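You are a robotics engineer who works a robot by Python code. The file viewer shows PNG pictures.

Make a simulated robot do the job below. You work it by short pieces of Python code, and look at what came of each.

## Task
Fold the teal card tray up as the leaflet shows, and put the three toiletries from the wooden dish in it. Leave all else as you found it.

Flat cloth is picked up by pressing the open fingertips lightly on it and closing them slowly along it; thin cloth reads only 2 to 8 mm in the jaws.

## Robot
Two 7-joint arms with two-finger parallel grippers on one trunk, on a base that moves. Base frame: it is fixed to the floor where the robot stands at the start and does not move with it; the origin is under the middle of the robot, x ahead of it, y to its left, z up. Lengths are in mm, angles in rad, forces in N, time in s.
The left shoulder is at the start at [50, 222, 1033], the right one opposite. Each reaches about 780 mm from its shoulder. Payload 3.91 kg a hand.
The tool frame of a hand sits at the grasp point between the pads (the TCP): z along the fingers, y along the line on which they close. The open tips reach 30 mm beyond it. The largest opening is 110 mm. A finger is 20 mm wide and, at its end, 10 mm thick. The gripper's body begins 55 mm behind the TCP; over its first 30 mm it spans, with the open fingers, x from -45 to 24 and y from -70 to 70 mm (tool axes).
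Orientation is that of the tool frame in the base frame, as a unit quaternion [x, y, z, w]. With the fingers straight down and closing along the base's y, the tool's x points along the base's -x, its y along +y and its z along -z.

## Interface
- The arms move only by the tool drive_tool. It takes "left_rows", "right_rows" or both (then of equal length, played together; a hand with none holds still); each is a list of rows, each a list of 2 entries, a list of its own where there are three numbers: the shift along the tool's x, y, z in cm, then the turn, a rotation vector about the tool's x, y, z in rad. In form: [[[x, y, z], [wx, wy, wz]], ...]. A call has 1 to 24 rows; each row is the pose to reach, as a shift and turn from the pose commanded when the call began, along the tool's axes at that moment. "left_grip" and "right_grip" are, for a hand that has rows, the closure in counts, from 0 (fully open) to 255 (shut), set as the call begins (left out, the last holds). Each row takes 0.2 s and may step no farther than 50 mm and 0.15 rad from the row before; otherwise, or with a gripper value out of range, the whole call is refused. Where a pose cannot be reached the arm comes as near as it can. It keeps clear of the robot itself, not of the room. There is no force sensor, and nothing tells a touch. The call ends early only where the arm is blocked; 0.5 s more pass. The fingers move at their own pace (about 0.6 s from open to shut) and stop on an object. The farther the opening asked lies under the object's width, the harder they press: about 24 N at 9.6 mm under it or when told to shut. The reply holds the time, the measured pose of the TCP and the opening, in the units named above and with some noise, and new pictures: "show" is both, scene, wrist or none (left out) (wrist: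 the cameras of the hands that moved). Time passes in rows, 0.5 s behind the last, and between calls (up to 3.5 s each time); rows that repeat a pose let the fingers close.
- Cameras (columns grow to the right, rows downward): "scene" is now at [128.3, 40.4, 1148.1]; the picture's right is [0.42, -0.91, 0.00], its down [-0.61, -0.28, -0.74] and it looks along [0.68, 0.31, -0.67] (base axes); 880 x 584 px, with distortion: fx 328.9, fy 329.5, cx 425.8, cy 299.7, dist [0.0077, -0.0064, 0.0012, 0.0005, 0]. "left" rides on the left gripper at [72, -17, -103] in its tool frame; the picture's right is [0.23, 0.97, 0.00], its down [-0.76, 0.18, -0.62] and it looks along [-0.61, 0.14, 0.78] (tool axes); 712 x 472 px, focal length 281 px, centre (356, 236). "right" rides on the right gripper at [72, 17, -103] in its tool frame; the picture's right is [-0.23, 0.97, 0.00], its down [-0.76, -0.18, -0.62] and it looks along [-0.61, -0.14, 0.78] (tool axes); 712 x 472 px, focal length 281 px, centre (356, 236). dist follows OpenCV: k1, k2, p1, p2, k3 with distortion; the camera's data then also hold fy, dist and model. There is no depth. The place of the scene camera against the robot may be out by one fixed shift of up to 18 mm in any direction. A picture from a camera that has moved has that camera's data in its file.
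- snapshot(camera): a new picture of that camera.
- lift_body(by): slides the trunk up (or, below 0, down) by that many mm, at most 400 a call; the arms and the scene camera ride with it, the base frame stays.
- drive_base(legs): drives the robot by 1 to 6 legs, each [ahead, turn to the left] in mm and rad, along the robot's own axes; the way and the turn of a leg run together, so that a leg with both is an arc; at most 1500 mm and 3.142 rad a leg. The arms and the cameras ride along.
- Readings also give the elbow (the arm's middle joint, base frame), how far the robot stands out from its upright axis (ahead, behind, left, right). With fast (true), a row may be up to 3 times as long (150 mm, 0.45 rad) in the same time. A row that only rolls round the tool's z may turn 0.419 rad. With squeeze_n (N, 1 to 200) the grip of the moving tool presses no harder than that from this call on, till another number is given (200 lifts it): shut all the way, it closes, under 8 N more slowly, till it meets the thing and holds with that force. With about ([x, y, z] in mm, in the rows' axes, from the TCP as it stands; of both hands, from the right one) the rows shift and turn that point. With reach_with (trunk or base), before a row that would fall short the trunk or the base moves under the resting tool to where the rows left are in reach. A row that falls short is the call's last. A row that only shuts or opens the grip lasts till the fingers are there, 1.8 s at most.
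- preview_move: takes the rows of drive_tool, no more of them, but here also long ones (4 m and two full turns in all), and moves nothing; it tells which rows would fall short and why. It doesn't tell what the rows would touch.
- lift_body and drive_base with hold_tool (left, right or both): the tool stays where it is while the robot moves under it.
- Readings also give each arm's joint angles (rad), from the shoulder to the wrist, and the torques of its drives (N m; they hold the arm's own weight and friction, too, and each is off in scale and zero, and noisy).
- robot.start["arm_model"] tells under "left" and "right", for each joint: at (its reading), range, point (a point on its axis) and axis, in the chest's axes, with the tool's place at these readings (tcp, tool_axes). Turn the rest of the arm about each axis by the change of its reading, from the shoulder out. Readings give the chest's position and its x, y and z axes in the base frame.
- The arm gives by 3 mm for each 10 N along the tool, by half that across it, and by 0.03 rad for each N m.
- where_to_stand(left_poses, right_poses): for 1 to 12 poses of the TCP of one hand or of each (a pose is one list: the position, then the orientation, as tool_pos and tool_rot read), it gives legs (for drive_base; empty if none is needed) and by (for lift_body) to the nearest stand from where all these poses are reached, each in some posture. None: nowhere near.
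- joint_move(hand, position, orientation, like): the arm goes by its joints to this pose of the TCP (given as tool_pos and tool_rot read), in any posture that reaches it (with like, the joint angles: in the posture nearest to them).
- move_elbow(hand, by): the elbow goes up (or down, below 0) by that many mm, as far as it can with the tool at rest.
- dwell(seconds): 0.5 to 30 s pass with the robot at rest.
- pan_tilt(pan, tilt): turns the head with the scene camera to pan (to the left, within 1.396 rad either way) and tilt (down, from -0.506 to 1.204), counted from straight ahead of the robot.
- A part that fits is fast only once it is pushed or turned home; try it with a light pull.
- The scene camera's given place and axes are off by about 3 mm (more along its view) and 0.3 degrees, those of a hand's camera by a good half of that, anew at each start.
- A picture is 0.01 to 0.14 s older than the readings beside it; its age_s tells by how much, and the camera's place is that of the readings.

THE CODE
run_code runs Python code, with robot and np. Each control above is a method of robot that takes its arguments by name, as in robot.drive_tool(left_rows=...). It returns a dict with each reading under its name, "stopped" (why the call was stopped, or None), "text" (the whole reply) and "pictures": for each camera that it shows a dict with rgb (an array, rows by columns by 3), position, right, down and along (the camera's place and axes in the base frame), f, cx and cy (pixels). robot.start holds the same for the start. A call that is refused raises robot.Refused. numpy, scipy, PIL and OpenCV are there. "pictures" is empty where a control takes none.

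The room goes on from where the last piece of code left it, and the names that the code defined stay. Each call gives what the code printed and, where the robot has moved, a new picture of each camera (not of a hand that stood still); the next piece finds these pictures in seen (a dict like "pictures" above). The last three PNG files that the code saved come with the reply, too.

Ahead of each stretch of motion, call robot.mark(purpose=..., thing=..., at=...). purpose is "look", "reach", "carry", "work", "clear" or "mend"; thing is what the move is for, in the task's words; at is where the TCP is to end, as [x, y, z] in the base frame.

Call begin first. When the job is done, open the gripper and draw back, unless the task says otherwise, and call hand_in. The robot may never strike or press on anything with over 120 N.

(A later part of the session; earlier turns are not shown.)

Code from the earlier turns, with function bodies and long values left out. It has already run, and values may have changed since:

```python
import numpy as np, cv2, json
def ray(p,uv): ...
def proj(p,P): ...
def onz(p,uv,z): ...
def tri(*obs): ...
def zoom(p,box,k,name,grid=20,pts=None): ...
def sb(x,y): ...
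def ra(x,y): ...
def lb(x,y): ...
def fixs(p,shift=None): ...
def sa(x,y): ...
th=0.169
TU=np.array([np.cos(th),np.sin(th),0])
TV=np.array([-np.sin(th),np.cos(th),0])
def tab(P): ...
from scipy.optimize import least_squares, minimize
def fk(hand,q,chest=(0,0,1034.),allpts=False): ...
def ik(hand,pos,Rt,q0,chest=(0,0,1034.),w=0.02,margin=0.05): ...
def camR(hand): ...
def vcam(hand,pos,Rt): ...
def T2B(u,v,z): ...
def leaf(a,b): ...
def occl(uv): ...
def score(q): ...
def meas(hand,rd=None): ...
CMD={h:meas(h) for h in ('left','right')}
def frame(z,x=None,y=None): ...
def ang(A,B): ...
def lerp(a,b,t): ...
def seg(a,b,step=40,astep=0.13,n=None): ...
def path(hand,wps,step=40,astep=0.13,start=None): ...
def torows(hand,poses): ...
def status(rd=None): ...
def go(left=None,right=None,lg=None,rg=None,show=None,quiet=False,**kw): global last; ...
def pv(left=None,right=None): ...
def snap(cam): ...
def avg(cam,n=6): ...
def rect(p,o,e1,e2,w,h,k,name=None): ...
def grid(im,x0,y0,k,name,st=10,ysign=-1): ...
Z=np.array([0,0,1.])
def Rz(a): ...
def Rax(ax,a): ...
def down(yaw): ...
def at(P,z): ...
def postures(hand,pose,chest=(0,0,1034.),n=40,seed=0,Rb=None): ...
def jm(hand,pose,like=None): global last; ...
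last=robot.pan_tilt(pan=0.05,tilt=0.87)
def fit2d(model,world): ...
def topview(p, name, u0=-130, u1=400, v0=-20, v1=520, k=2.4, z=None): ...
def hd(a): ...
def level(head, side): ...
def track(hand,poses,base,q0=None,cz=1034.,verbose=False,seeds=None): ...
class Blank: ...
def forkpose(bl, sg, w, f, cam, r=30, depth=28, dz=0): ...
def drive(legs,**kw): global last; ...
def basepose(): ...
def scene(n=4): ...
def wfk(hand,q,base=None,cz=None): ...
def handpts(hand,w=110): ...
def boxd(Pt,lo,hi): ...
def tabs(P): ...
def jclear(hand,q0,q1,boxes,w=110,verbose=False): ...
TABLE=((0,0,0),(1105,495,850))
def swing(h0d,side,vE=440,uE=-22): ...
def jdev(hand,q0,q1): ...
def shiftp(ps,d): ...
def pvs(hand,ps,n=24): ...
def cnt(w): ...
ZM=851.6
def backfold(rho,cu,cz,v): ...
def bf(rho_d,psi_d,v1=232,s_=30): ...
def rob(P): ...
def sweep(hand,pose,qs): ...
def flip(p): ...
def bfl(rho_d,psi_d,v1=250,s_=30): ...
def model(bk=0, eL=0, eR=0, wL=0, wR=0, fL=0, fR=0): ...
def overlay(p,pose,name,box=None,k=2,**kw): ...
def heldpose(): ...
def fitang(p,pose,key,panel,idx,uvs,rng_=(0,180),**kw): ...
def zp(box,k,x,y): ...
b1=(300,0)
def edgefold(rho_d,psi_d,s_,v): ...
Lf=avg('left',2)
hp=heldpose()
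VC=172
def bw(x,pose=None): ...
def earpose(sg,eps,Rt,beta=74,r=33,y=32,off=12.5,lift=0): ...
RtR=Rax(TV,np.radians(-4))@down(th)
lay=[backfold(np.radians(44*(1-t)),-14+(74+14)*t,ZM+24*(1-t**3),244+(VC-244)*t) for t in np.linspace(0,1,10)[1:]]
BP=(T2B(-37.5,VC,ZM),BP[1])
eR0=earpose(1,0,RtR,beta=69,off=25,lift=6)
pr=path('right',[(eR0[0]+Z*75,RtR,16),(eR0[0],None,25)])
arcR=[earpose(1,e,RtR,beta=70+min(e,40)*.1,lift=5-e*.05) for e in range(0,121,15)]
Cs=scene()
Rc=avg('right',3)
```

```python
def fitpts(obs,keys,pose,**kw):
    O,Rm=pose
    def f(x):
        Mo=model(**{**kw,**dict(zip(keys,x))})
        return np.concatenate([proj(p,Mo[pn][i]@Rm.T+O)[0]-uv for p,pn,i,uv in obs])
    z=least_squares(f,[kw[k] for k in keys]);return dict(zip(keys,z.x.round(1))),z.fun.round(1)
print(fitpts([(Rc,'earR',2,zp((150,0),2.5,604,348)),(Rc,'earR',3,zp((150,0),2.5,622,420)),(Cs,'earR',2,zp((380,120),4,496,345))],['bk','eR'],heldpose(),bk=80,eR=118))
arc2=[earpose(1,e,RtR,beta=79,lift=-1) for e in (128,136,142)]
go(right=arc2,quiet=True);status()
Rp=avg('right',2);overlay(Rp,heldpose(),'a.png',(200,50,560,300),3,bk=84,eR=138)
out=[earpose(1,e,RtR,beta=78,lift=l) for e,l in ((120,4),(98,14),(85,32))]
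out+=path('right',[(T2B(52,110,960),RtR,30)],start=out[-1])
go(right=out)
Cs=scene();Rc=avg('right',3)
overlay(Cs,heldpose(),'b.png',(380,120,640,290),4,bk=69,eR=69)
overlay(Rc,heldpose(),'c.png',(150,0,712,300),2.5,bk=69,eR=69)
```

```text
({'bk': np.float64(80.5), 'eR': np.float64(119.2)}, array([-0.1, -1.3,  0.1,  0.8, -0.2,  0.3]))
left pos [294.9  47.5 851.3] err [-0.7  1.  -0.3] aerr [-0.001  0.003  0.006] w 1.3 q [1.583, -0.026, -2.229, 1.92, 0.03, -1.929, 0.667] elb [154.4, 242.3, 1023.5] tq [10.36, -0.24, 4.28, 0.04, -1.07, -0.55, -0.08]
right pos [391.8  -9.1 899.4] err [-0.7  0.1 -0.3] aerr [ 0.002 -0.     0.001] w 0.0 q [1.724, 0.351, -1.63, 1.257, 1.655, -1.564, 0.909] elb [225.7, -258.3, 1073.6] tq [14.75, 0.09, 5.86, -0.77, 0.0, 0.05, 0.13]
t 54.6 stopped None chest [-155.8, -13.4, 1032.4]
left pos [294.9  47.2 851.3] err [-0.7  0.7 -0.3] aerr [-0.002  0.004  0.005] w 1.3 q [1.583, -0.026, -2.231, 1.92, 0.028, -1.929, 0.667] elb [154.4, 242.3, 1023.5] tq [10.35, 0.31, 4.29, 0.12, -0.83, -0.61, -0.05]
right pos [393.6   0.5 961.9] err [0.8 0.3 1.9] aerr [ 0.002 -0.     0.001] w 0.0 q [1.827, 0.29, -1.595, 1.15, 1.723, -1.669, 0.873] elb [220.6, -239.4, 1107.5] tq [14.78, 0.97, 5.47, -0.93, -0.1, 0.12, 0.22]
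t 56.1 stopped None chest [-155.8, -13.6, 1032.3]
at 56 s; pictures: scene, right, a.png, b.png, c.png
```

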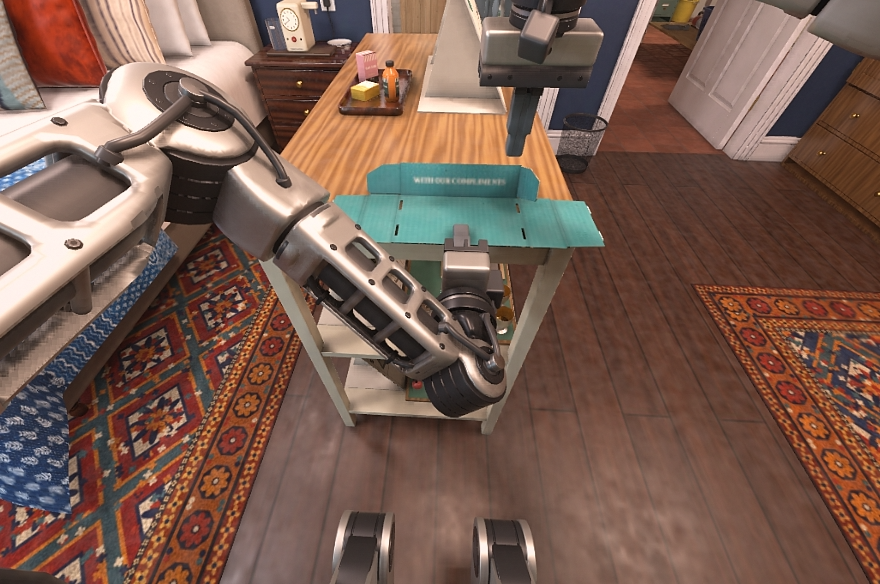

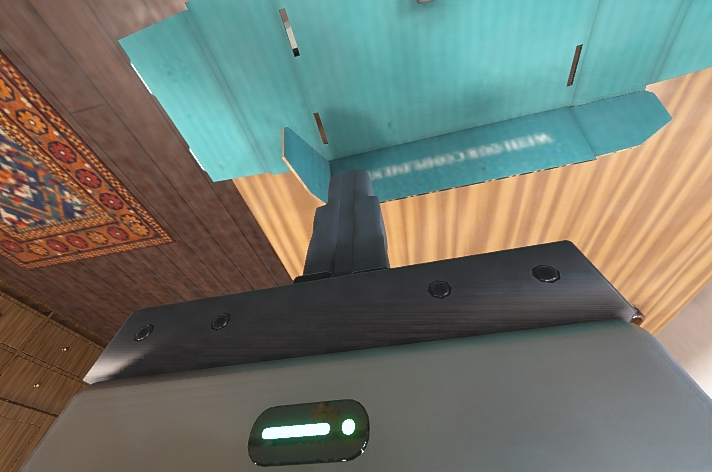

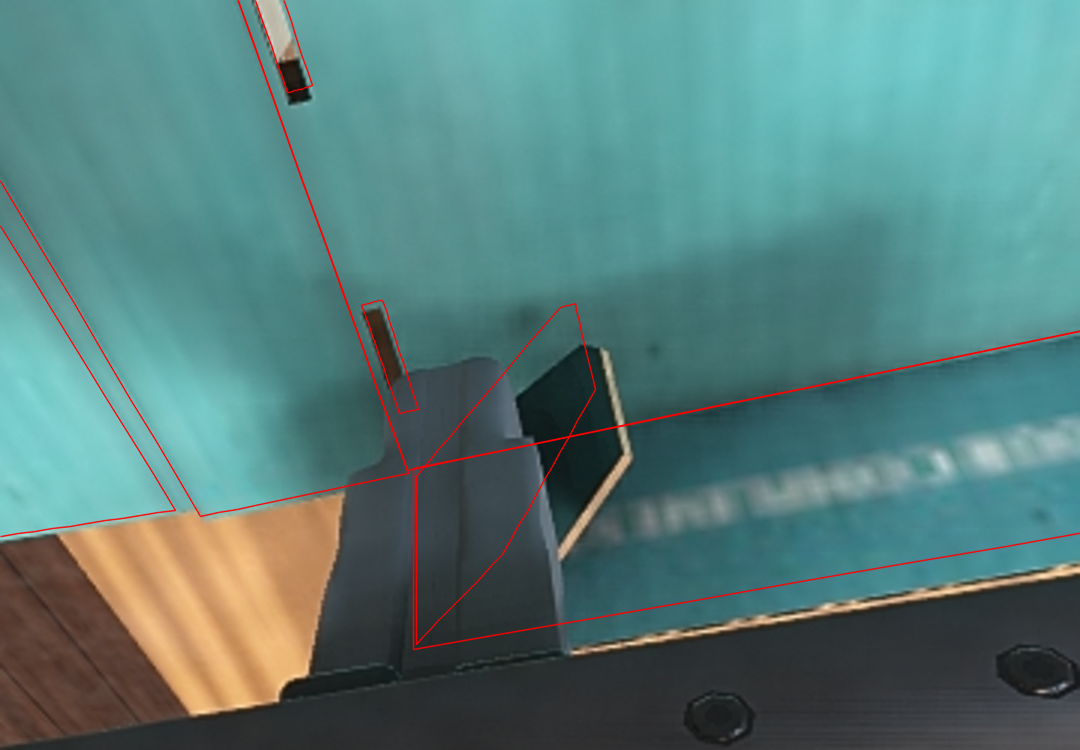

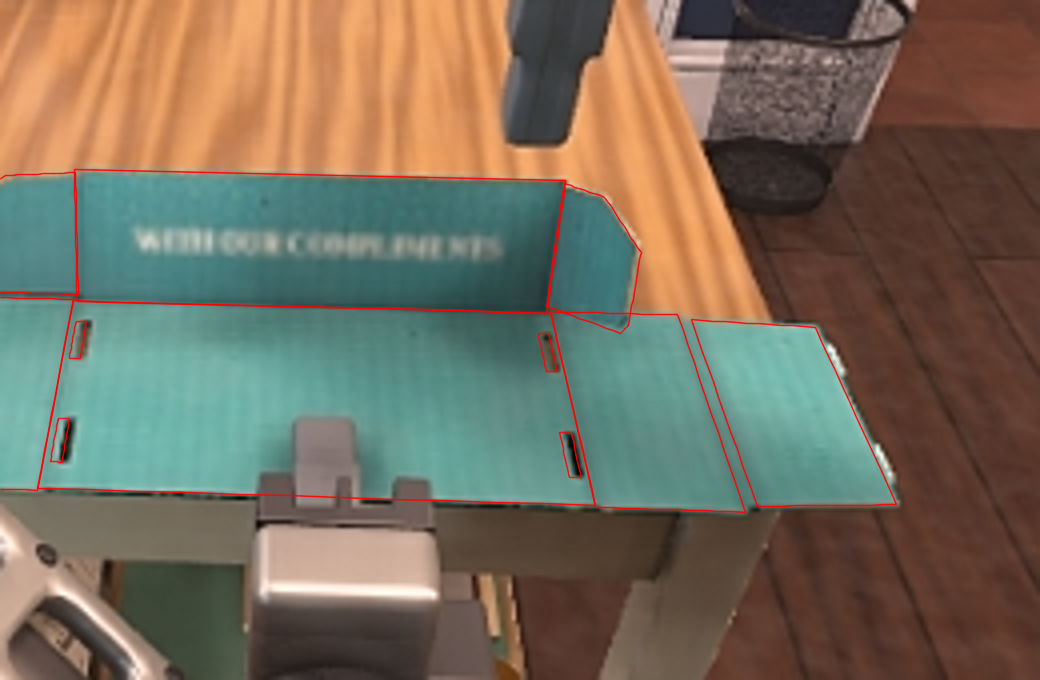

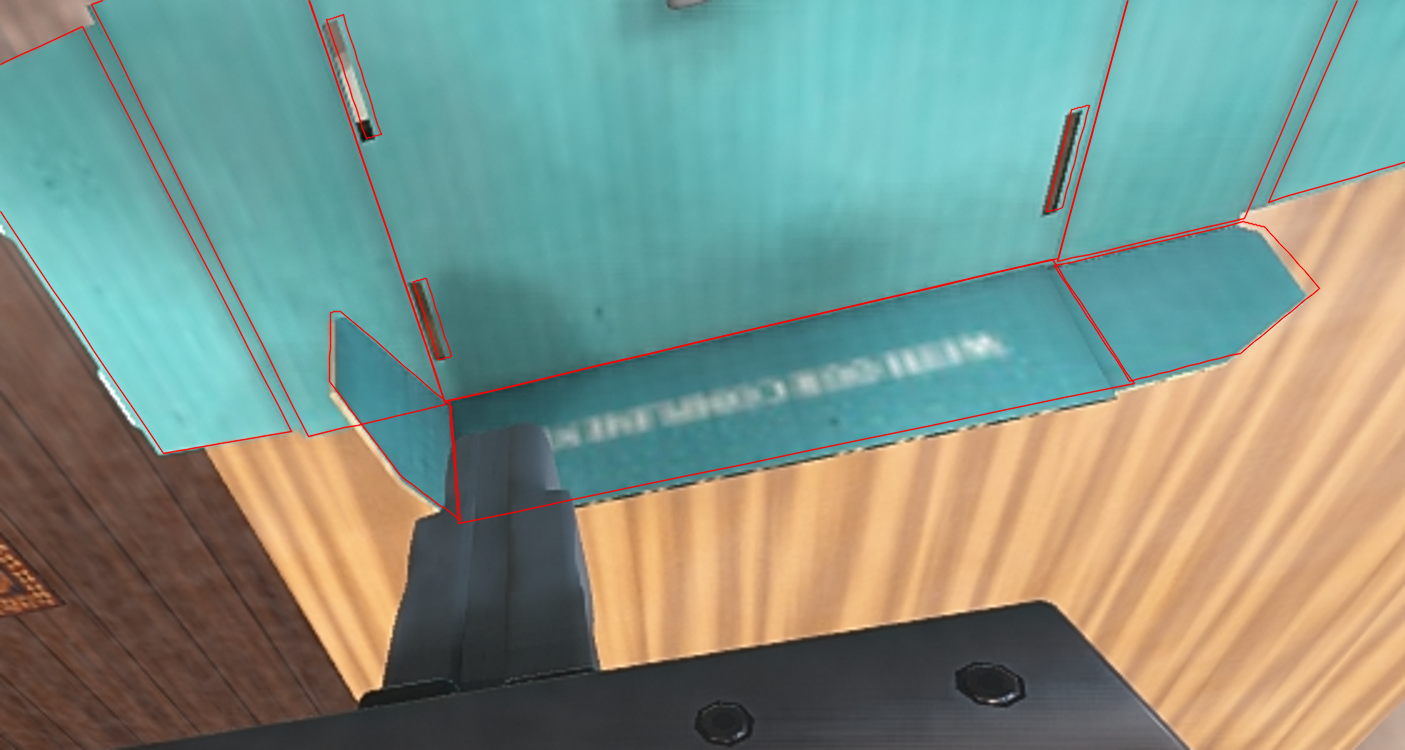

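```python
def lean(lat,fw,yaw=0): # fingers point to the left by lat, forward by fw (degrees)
    z=-Z+TV*np.tan(np.radians(lat))+TU*np.tan(np.radians(fw))
    return frame(z,x=-hd(np.radians(yaw)))
def RtL(e): return lean(np.interp(e,[0,45,90,140],[22,16,8,2]),np.interp(e,[0,45,90,140],[14,8,6,4]))
eL0=earpose(-1,0,RtL(0),beta=69,off=28,lift=9)
pr=path('right',[(eL0[0]+Z*58,RtL(0)),(eL0[0],None,22)])
arcL=[earpose(-1,e,RtL(e),beta=70+min(e,90)*.1,lift=6-e*.05) for e in list(range(0,121,15))+[128]]
print(pvs('right',pr+arcL),tab(eL0[0]))
robot.mark(purpose="work",thing="teal card tray: fold the left ear in",at=arcL[-1][0].tolist())
go(right=pr+arcL)
Cs=scene();Rc=avg('right',3)
overlay(Cs,heldpose(),'a.png',(320,120,580,290),4,bk=80,eR=69,eL=130)
overlay(Rc,heldpose(),'b.png',(150,0,712,300),2.5,bk=80,eR=69,eL=130)
```

```text
every row is in reach [109.405 290.12  891.281]
left pos [295.4  47.6 851. ] err [-0.2  1.1 -0.6] aerr [ 0.001  0.003 -0.004] w 1.3 q [1.585, -0.023, -2.236, 1.922, 0.021, -1.92, 0.672] elb [153.1, 244.0, 1025.1] tq [10.76, 1.05, 4.36, 0.13, -0.69, -0.8, -0.16]
right pos [363.9 138.9 901.8] err [0.1 1.3 0.8] aerr [ 0.002 -0.001 -0.004] w 0.0 q [1.714, -0.086, -1.62, 0.874, 1.688, -1.522, 0.972] elb [210.5, -131.6, 1075.2] tq [14.75, 1.15, 4.67, -1.28, -0.14, -0.01, 0.11]
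t 60.1 stopped None chest [-154.7, -12.7, 1033.4]
at 60 s; pictures: scene, right, a.png, b.png
```

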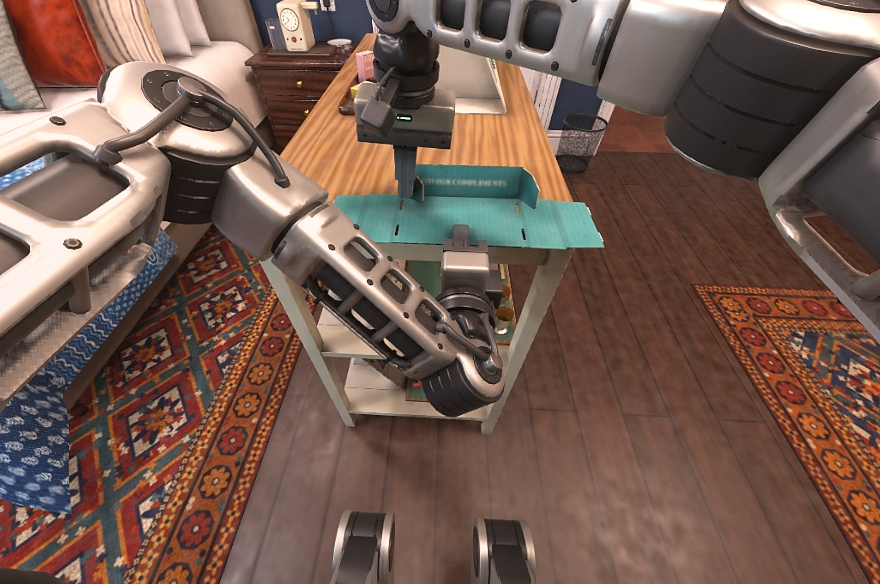

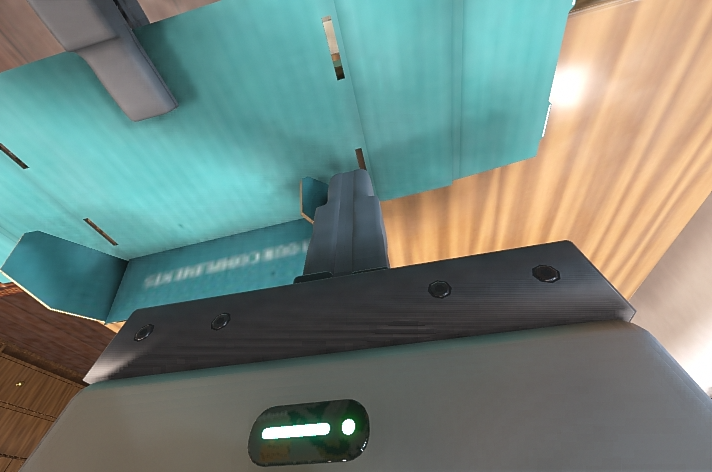

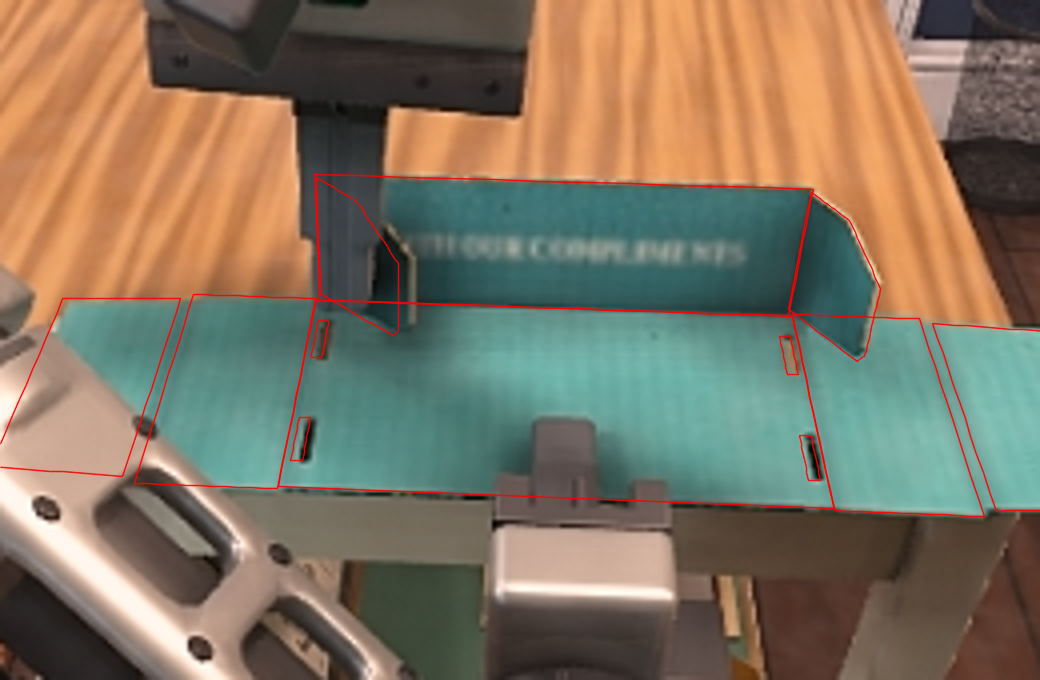

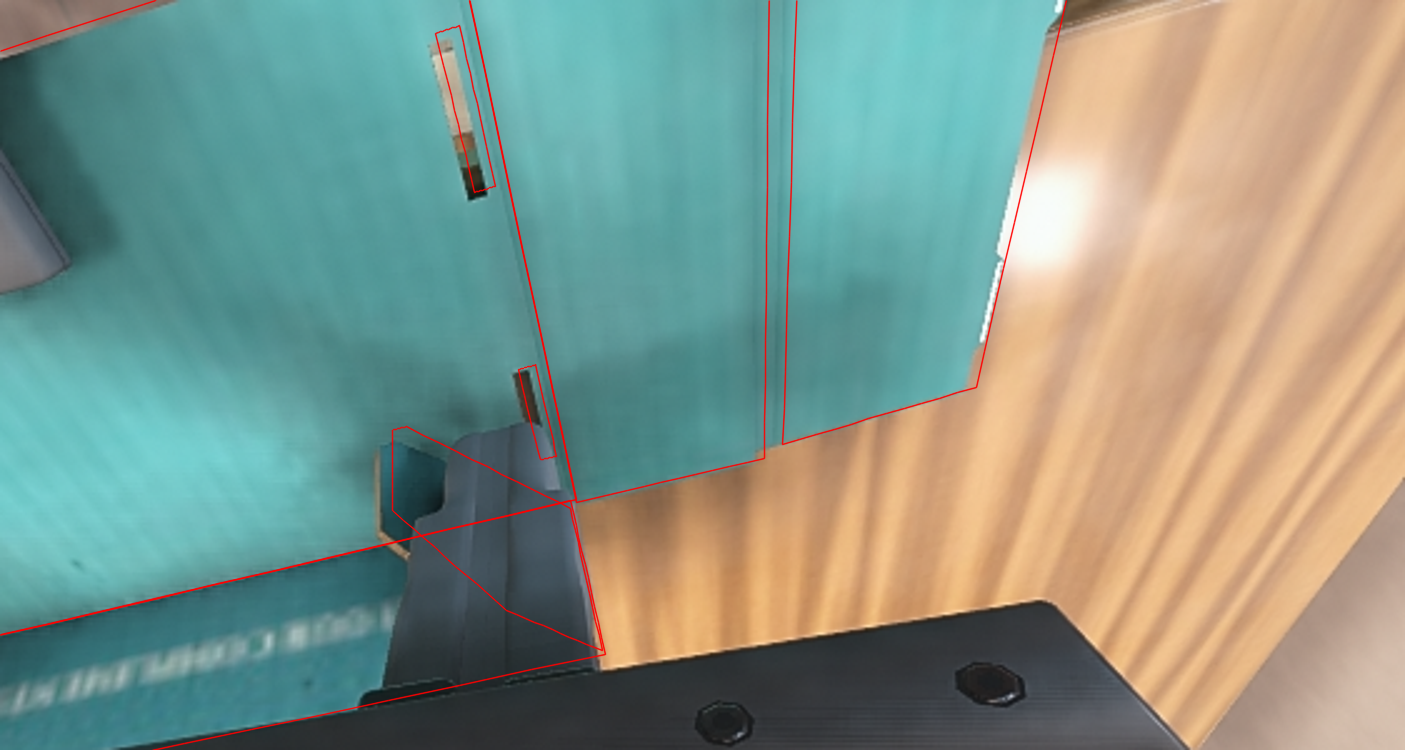

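```python
out=[earpose(-1,135,RtL(135),beta=79,lift=-1)]*2+[earpose(-1,e,RtL(135),beta=78,lift=l) for e,l in ((116,4),(95,16),(82,36))]
go(right=out,quiet=True)
HP=(bw([32,70,0])*[1,1,0]+Z*877.5,down(th))
pr=path('right',[(T2B(40,235,950),lean(1,2),35),(HP[0]+Z*40,HP[1]),(HP[0]+Z*10,None,18),(HP[0],None,6)])
robot.mark(purpose="reach",thing="teal card tray: hold its floor down",at=HP[0].tolist())
go(right=pr,rg=cnt(46))
Cs=scene();Rc=avg('right',4)
overlay(Cs,heldpose(),'a.png',(320,120,620,290),4,bk=69,eR=69,eL=69)
overlay(Rc,heldpose(),'b.png',(0,0,712,300),2,bk=69,eR=69,eL=69)
```

```text
left pos [293.9  46.8 851.1] err [-1.7  0.3 -0.5] aerr [ 0.001  0.005 -0.002] w 1.3 q [1.585, -0.023, -2.232, 1.923, 0.024, -1.92, 0.67] elb [152.2, 241.3, 1025.3] tq [10.95, -0.38, 4.67, -0.52, -1.45, -1.28, -0.02]
right pos [369.   26.2 882.4] err [ 0.5 -0.3  4.9] aerr [ 0.    -0.004  0.005] w 46.7 q [1.695, 0.257, -1.635, 1.22, 1.693, -1.576, 0.963] elb [228.8, -225.8, 1065.3] tq [10.84, 1.64, 3.65, -0.5, -0.3, -0.08, 0.16]
t 63.7 stopped None chest [-156.4, -13.4, 1031.7]
at 64 s; pictures: scene, right, a.png, b.png
```

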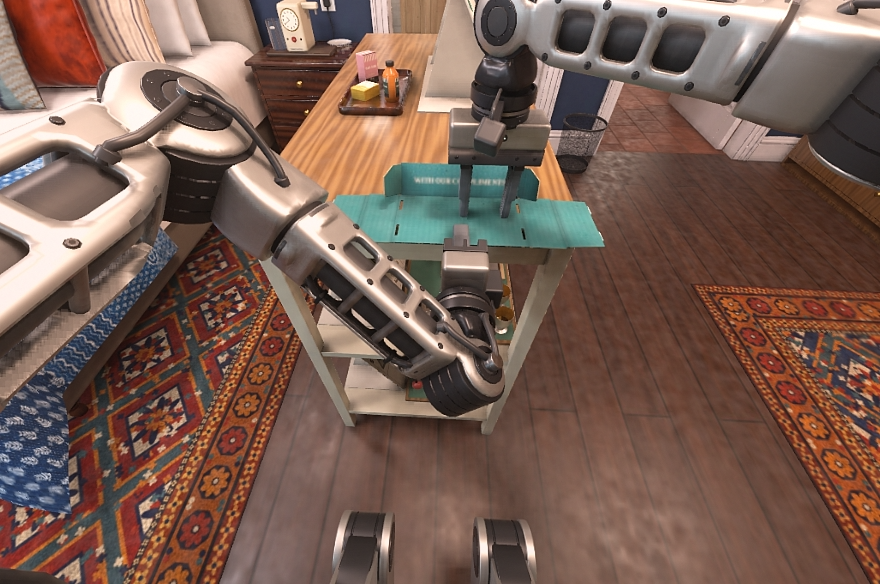

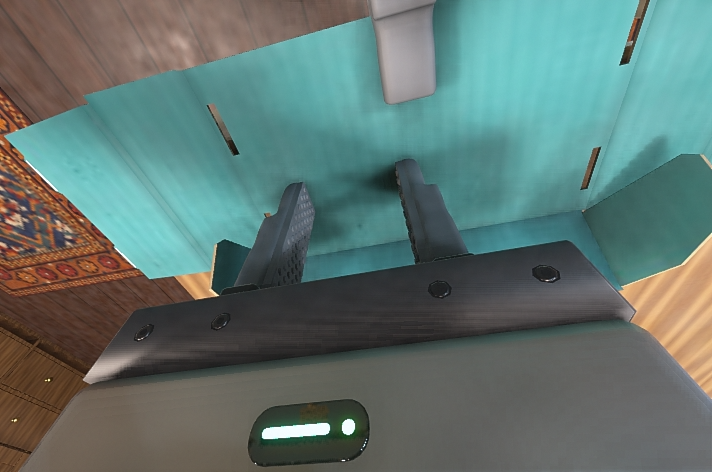

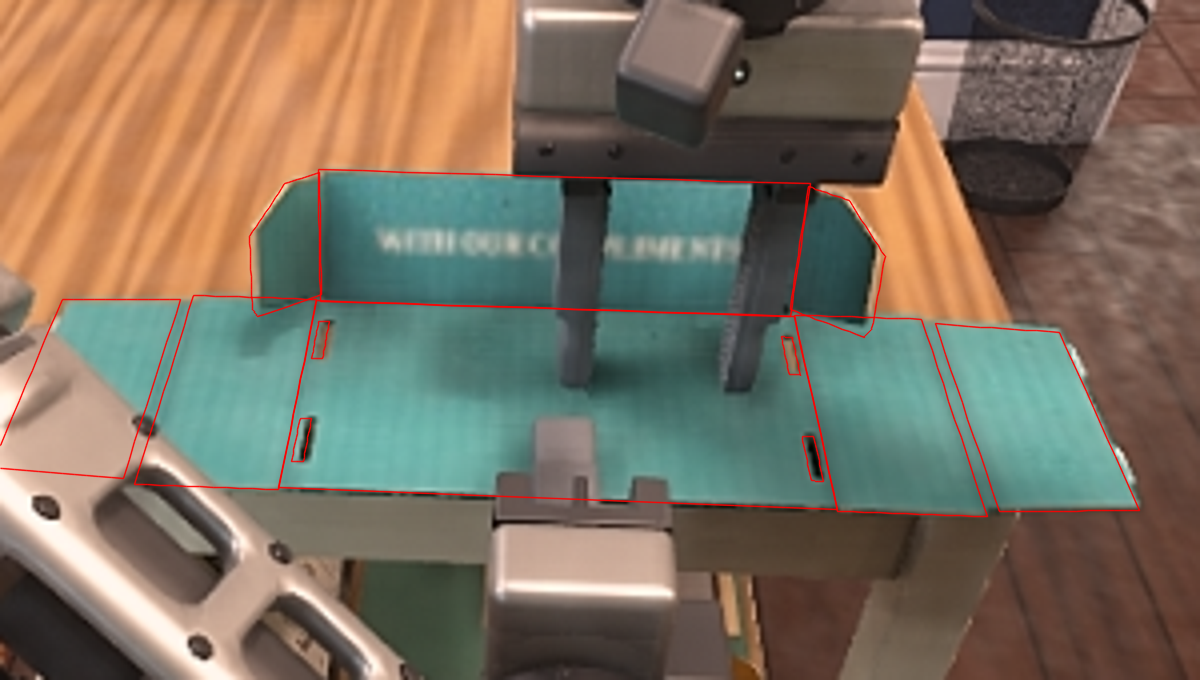

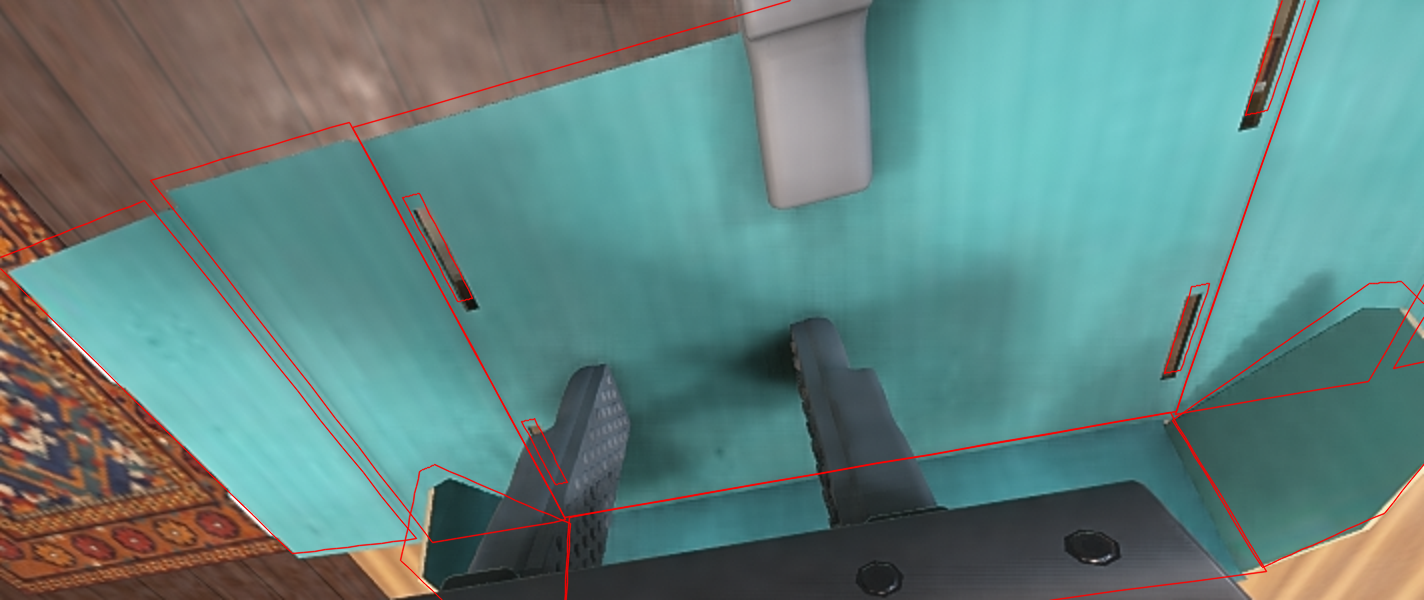

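```python
pL,RL=meas('left');pR,RR=meas('right')
fp=[pL+RL@np.array(x) for x in ((10,10.65,30),(-10,10.65,30))]+[pR+RR@np.array(x) for x in ((10,23.3,30),(10,-23.3,30))]
zoom(Rc,(190,0,660,230),3,'a.png',pts=fp)
topview(Rc,'b.png',u0=-60,u1=100,v0=-30,v1=300,k=4.4,z=852.4)
bl=Blank(T2B(-37,170,851.6),th-np.pi/2)
WF=[(0,0),(15,2),(30,4),(45,6),(60,8),(75,10),(90,14),(91,36),(91,60),(91,90),(91,118),(91,145)]
ps=[forkpose(bl,-1,np.radians(w),np.radians(f),-1,depth=26) for w,f in WF]
ql0=np.array(last['left_joint angles'])
for s1 in (0.0,0.2,0.4):
    z=track('left',[(ps[0][0]-TU*48,ps[0][1])]+ps,basepose(),[s1,0.4,-0.7-s1,2.25,-0.8,-0.9,2.7]);print(round(z[0],2));print(z[1][[0,1,4,7,10,12]]);print(rob(wfk('left',z[1][0])[2][3]))
```

```text
0.13
[[-0.133  0.528 -0.648  2.383 -0.948 -0.925  2.7  ]
 [ 0.02   0.494 -0.627  2.256 -0.828 -0.898  2.672]
 [ 0.363  0.559 -0.869  2.354 -0.673 -1.244  1.753]
 [ 0.687  0.422 -1.17   2.272 -0.655 -1.527  0.891]
 [ 0.997  0.41  -1.558  2.164 -0.575 -1.714 -0.127]
 [ 1.212  0.423 -1.845  2.143 -0.473 -1.8   -0.816]]
[ 30.728 361.637 768.695]
0.13
[[-0.036  0.624 -0.757  2.383 -0.953 -1.03   2.791]
 [ 0.103  0.583 -0.728  2.256 -0.834 -0.985  2.77 ]
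 [ 0.444  0.611 -0.953  2.354 -0.661 -1.299  1.825]
 [ 0.765  0.449 -1.241  2.272 -0.623 -1.574  0.954]
 [ 1.081  0.408 -1.635  2.164 -0.525 -1.756 -0.058]
 [ 1.301  0.396 -1.931  2.143 -0.407 -1.838 -0.733]]
[ 55.468 385.024 781.811]
0.11
[[ 0.107  0.725 -0.912  2.383 -0.944 -1.156  2.892]
 [ 0.227  0.681 -0.874  2.256 -0.828 -1.091  2.883]
 [ 0.559  0.669 -1.072  2.354 -0.641 -1.367  1.917]
 [ 0.875  0.478 -1.341  2.272 -0.576 -1.633  1.04 ]
 [ 1.197  0.395 -1.741  2.164 -0.449 -1.808  0.041]
 [ 1.42   0.347 -2.044  2.143 -0.308 -1.882 -0.611]]
[ 86.917 407.835 801.13 ]
at 64 s; pictures: a.png, b.png
```

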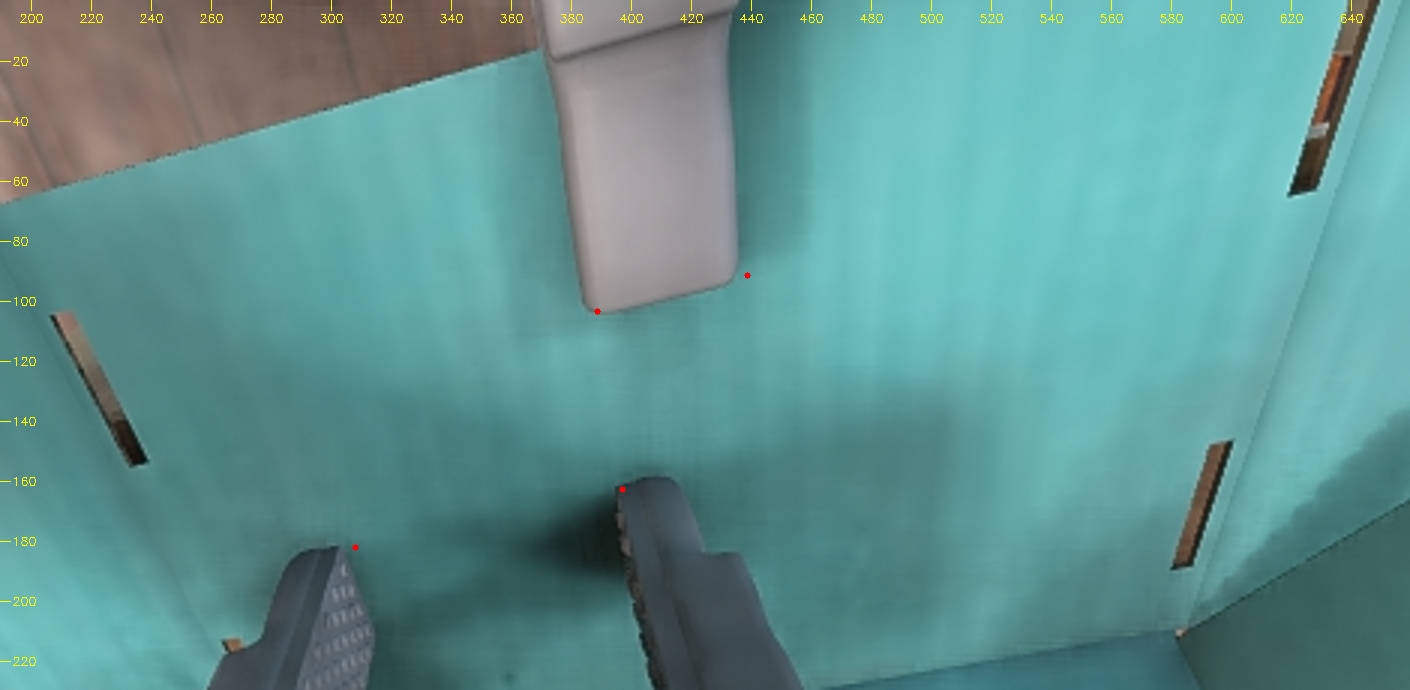

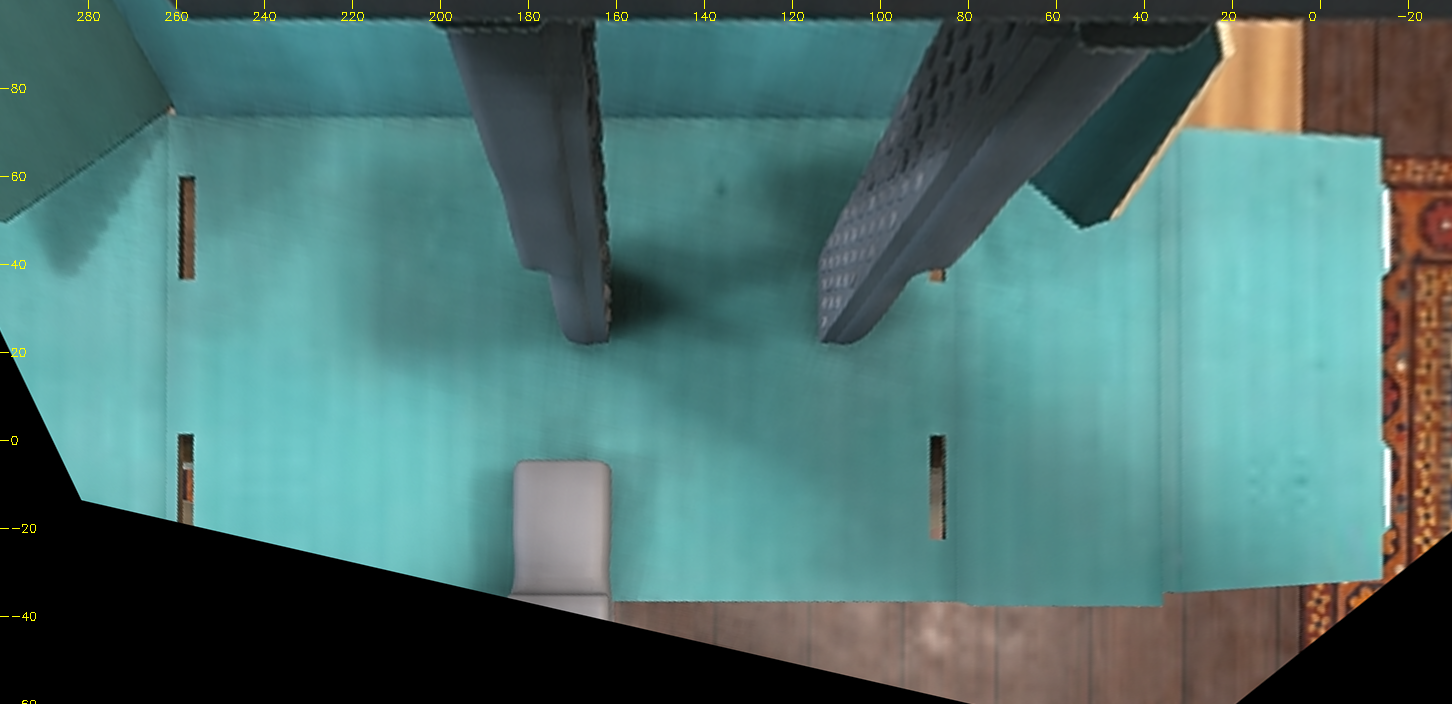

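```python
CA,WH,ST,FLN,DP=90.5,47.3,4.5,45.0,111.0
def model(bk=0,eL=0,eR=0,wL=0,wR=0,fL=0,fR=0):
    r=np.radians;P={}
    P['floor']=np.array([(-CA,0,0),(CA,0,0),(CA,DP,0),(-CA,DP,0)],float)
    up=np.array([0,np.cos(r(bk)),np.sin(r(bk))]);nb=np.array([0,-np.sin(r(bk)),np.cos(r(bk))]);c=np.array([0,DP,0]);ax=np.array([1.,0,0])
    P['back']=np.array([c-89*ax,c+89*ax,c+89*ax+46.5*up,c-89*ax+46.5*up])
    for sg,n,e,w,f in ((-1,'L',eL,wL,fL),(1,'R',eR,wR,fR)):
        de=sg*ax*np.cos(r(e))+nb*np.sin(r(e));h=c+sg*88.5*ax
        P['ear'+n]=np.array([h+de*x+up*y for x,y in ((0,2.5),(47.5,2.5),(51,6),(51,29.5),(25.7,44),(0,45.4))])
        d=lambda t:np.array([sg*np.cos(r(t)),0,np.sin(r(t))]);B=np.array([0,1.,0])
        p0=np.array([sg*CA,0,0]);p1=p0+WH*d(w);p2=p1+ST*d(w+f/2);p3=p2+FLN*d(w+f)
        P['wall'+n]=np.array([p0-B,p1-B,p1+(DP+1)*B,p0+(DP+1)*B])
        P['flap'+n]=np.array([p2+2*B,p3+5*B,p3+(DP-5)*B,p2+(DP-2)*B])
        for j,b0 in enumerate((14,73.3)):
            P['slot%s%d'%(n,j)]=np.array([(sg*84,b0,0),(sg*88,b0,0),(sg*88,b0+23.7,0),(sg*84,b0+23.7,0)],float)
    return P
def forkpose(bl,sg,w,f,cam,r=30,depth=29,dz=0,wh=None):
    def d(t): return sg*bl.A*np.cos(t)+Z*np.sin(t)
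    P=bl.P(sg*CA,depth-30,dz)+(wh or WH)*d(w)+ST*d(w+f/2)+r*d(w+f)
    return P,frame(bl.B,x=cam*d(w+f))
bl=Blank(T2B(-36.7,173.7,851.6),th-np.pi/2);BP=(bl.O,np.stack([bl.A,bl.B,Z],1))
F0=forkpose(bl,-1,0,0,-1);print(tab(F0[0]))
wd=(T2B(-88,200,852),CMD['left'][1])
qa=track('left',[wd],basepose(),ql0)[1][0]
BL=((-38,-15,848),(95,365,853))
for uu in (-85,-95):
    preF=(T2B(uu,tab(F0[0])[1],852),F0[1])
    z=track('left',[preF,F0],basepose(),[-0.05,0.6,-0.75,2.38,-0.95,-1.03,2.78]);qb=z[1][0]
    print(z[0],qa,qb,jclear('left',qa,qb,[TABLE,BL],w=22,verbose=True),jdev('left',qa,qb))
```

```text
[-37.7 346.  851.6]
[-88. 200. 850.] [ 0.99  0.17 -0.  ] [-185.  470.  891.]
[-91. 196. 846.] [ 0.99  0.13 -0.07] [-208.  483.  860.]
[-90. 199. 845.] [ 0.99  0.1  -0.11] [-235.  496.  833.]
[-86. 211. 845.] [ 0.99  0.09 -0.12] [-265.  509.  811.]
[-82. 231. 846.] [ 0.99  0.1  -0.12] [-298.  522.  794.]
[-78. 256. 846.] [ 0.99  0.11 -0.1 ] [-333.  535.  782.]
[-77. 285. 847.] [ 0.99  0.14 -0.07] [-368.  548.  776.]
[-79. 316. 847.] [ 0.99  0.16 -0.04] [-403.  562.  776.]
[-85. 346. 850.] [0.99 0.17 0.  ] [-437.  575.  781.]
0.136980724618308 [ 1.093  0.252 -1.887  2.106 -0.58  -1.957  0.113] [-0.037  0.619 -0.736  2.376 -0.937 -1.014  2.782] (array([47.,  9.]), 159, 845) 10
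[-88. 200. 850.] [ 0.99  0.17 -0.  ] [-185.  470.  891.]
[-92. 196. 845.] [ 0.99  0.13 -0.07] [-209.  483.  859.]
[-92. 200. 844.] [ 0.99  0.1  -0.11] [-237.  496.  832.]
[-90. 212. 844.] [ 0.99  0.09 -0.13] [-268.  509.  809.]
[-87. 232. 845.] [ 0.99  0.1  -0.12] [-302.  523.  792.]
[-85. 257. 845.] [ 0.99  0.11 -0.1 ] [-338.  536.  781.]
[-85. 287. 845.] [ 0.99  0.14 -0.07] [-374.  550.  776.]
[-88. 317. 847.] [ 0.99  0.16 -0.04] [-410.  564.  776.]
[-95. 346. 850.] [ 0.99  0.17 -0.  ] [-445.  577.  782.]
0.11277076995268914 [ 1.093  0.252 -1.887  2.106 -0.58  -1.957  0.113] [-0.067  0.627 -0.744  2.4   -0.966 -1.023  2.789] (array([54., 16.]), 160, 844) 9
at 64 s; pictures: none, as the robot has not moved
```

```python
p0=CMD['left']
wd=[p0]+path('left',[(T2B(-66,172,ZM),None,16),(T2B(-92,186,ZM),None,30)])
print(pvs('left',wd))
robot.mark(purpose="reach",thing="teal card tray, left end flap",at=F0[0].tolist())
if go(left=wd,lg=cnt(20),quiet=True):
    preF=(T2B(-88,346,851.6),F0[1])
    jm('left',preF,[-0.05,0.6,-0.75,2.38,-0.95,-1.03,2.78])
Lc=avg('left',3);Cs=scene()
overlay(Lc,BP,'a.png',(150,0,560,300),3,bk=67,eL=70,eR=70)
overlay(Cs,BP,'b.png',(300,120,620,290),4,bk=67,eL=70,eR=70)
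```

```text
every row is in reach
left pos [213.9 209.3 852. ] err [-1.2  0.   0.4] aerr [ 0.003 -0.005 -0.002] w 20.3 q [0.73, 0.894, -1.569, 2.382, 2.295, 1.506, 0.061] elb [-52.7, 454.8, 884.4] tq [6.16, 3.65, 3.65, 3.16, -1.22, 0.08, -0.01]
right pos [369.   25.9 882.1] err [ 0.5 -0.6  4.6] aerr [-0.001 -0.006  0.005] w 46.7 q [1.689, 0.257, -1.637, 1.222, 1.689, -1.573, 0.963] elb [227.0, -231.3, 1068.8] tq [11.2, 0.86, 3.81, -0.6, -0.08, -0.09, 0.14]
t 71.2 stopped None chest [-156.9, -13.6, 1034.6]
at 71 s; pictures: scene, left, a.png, b.png
```

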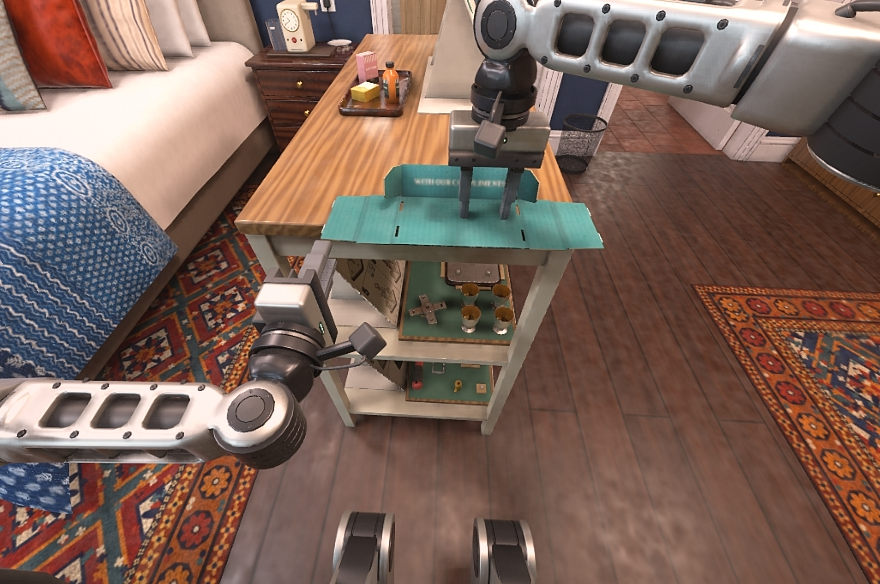

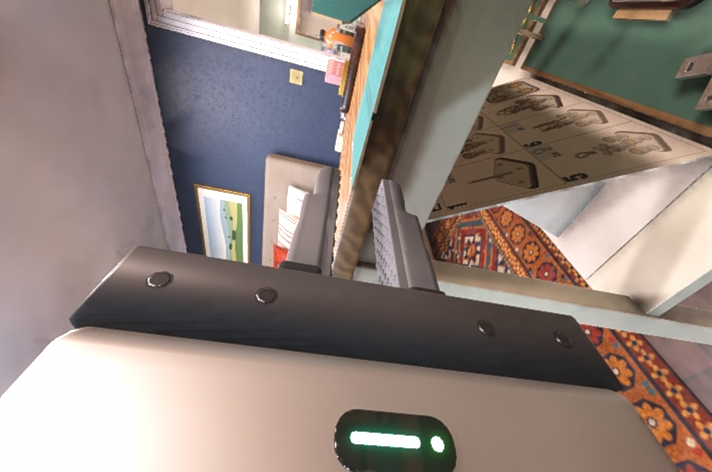

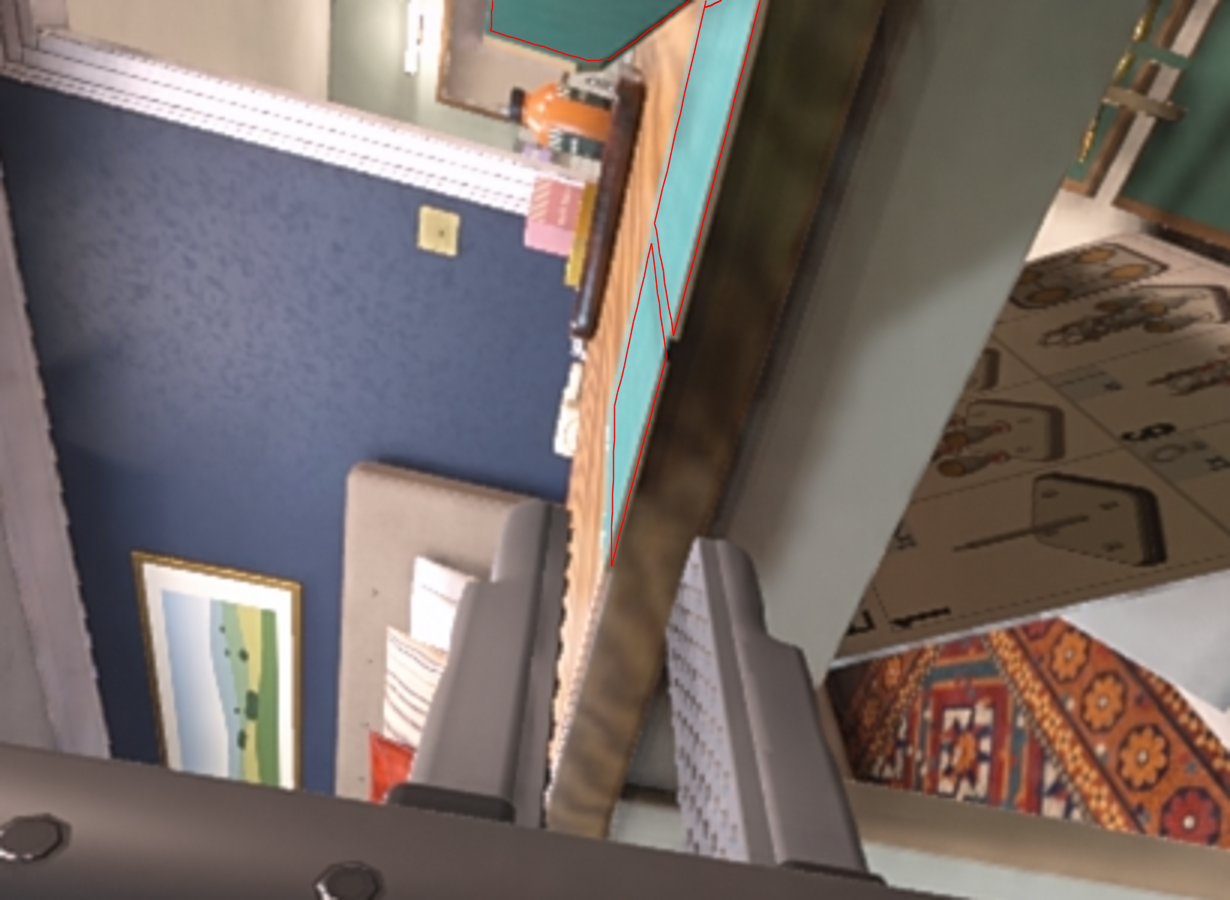

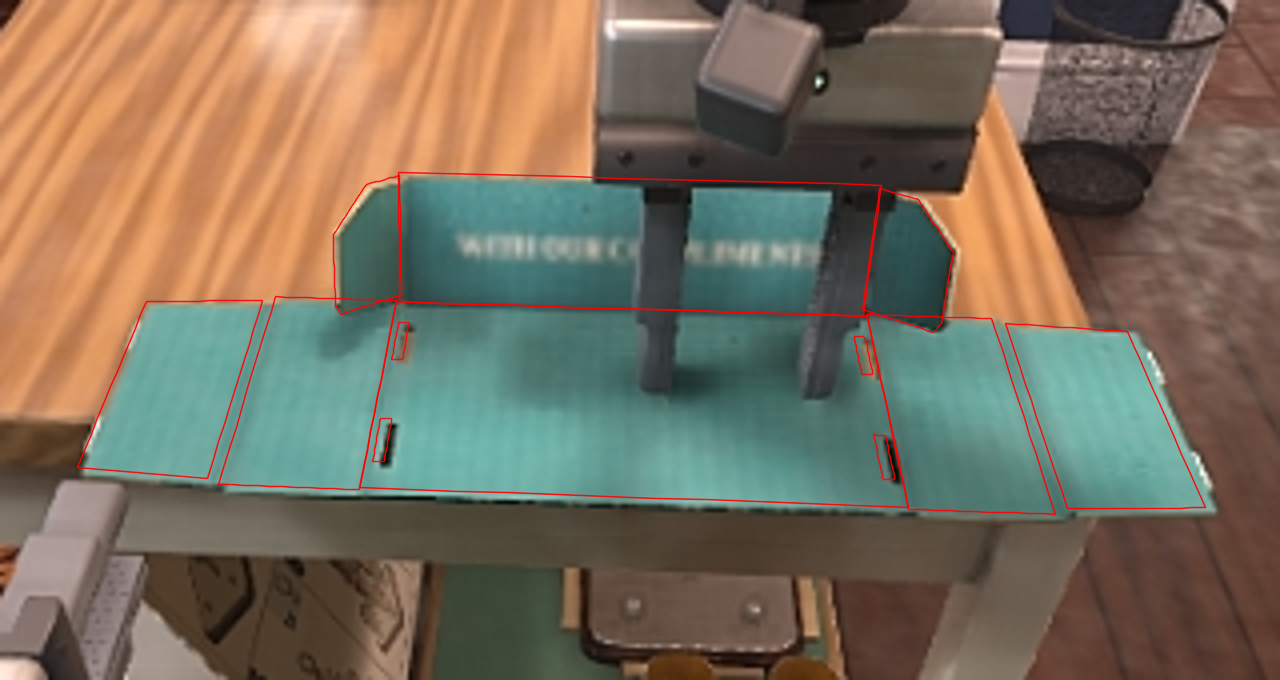

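```python
def forkpath(bl,sg,cam,WFl,**k): return [forkpose(bl,sg,np.radians(w),np.radians(f),cam,**k) for w,f in WFl]
print('as is:',pvs('left',forkpath(bl,-1,-1,WF)))
p0=CMD['left']
roll=[(p0[0],p0[1]@Rz(-np.pi*t)) for t in np.linspace(0,1,9)[1:]]
print('rolled:',pvs('left',roll+forkpath(bl,-1,1,WF)))
z=track('left',roll+forkpath(bl,-1,1,WF),basepose(),last['left_joint angles']);print(z[0]);print(z[1][[3,7,8,11,14,17,19]])
```

```text
as is: every row is in reach
rolled: every row is in reach
0.13046131512571266
[[ 0.19   0.776 -0.998  2.383  2.211  1.214  1.376]
 [-0.196  0.453 -0.569  2.383  2.212  0.841  2.626]
 [-0.026  0.427 -0.553  2.248  2.336  0.829  2.595]
 [ 0.314  0.526 -0.808  2.346  2.472  1.197  1.708]
 [ 0.639  0.413 -1.118  2.268  2.475  1.484  0.857]
 [ 0.944  0.419 -1.504  2.16   2.54   1.673 -0.164]
 [ 1.154  0.448 -1.786  2.139  2.63   1.759 -0.862]]
at 71 s; pictures: scene
```

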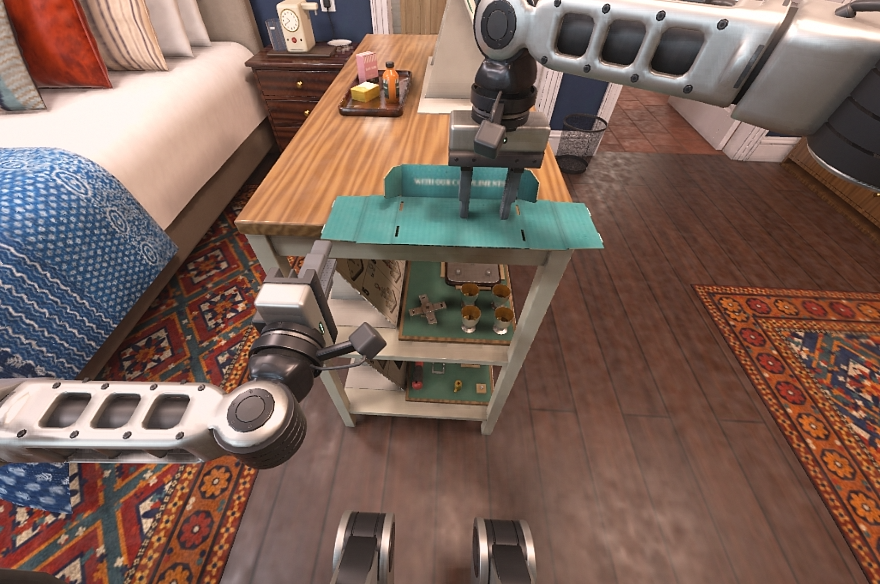

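```python
WFd=[(w,w*14/90) for w in range(0,91,10)]+[(91,f) for f in range(25,146,10)]
z=track('left',forkpath(bl,-1,-1,WFd),basepose(),last['left_joint angles']);print(z[0]);print(z[1][::2]);print(z[1][-1])
print(pvs('left',forkpath(bl,-1,-1,WFd)))
for q in postures('left',(Rz(basepose()[2]).T@(forkpath(bl,-1,-1,WFd)[-1][0]-[*basepose()[:2],0]),Rz(basepose()[2]).T@forkpath(bl,-1,-1,WFd)[-1][1]),n=30): print(q)
```

```text
-2.2503599752083243
[[ 0.806  0.855 -1.507  2.248  2.414  1.405  0.087]
 [ 0.938  0.85  -1.557  2.311  2.516  1.472 -0.347]
 [ 1.075  0.792 -1.613  2.344  2.616  1.565 -0.771]
 [ 1.208  0.689 -1.68   2.339  2.708  1.671 -1.166]
 [ 1.327  0.559 -1.76   2.299  2.793  1.773 -1.518]
 [ 1.34   0.467 -1.775  2.249  2.812  1.817 -1.917]
 [ 1.342  0.428 -1.798  2.219  2.812  1.832 -2.246]
 [ 1.349  0.396 -1.834  2.19   2.812  1.844 -2.561]
 [ 1.358  0.373 -1.878  2.166  2.812  1.852 -2.867]
 [ 1.49   0.32  -2.116  2.136  2.812  1.883 -2.952]
 [ 1.655  0.243 -2.411  2.129  2.812  1.881 -2.952]
 [ 1.709  0.212 -2.516  2.099  2.812  1.833 -2.952]]
[ 1.709  0.212 -2.516  2.099  2.812  1.833 -2.952]
every row is in reach
[-0.199 -0.304 -0.494  2.139 -0.904 -0.548 -2.118]
[ 0.564  0.409 -1.213  2.139 -0.811 -1.413 -1.296]
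[-0.225 -0.351 -0.472  2.139 -0.873 -0.506 -2.188]
[ 0.586  0.416 -1.235  2.139 -0.802 -1.429 -1.281]
[-0.197 -0.301 -0.496  2.139  2.235  0.552  1.028]
[-0.039 -0.056 -0.638  2.139 -0.974 -0.795 -1.832]
[ 1.264  0.42  -1.893  2.139 -0.436 -1.807 -0.765]
[ 0.122  0.13  -0.789  2.139  2.183  1.004  1.494]
[-0.225 -0.351 -0.472  2.139 -0.873 -0.505 -2.188]
at 71 s; pictures: scene
```

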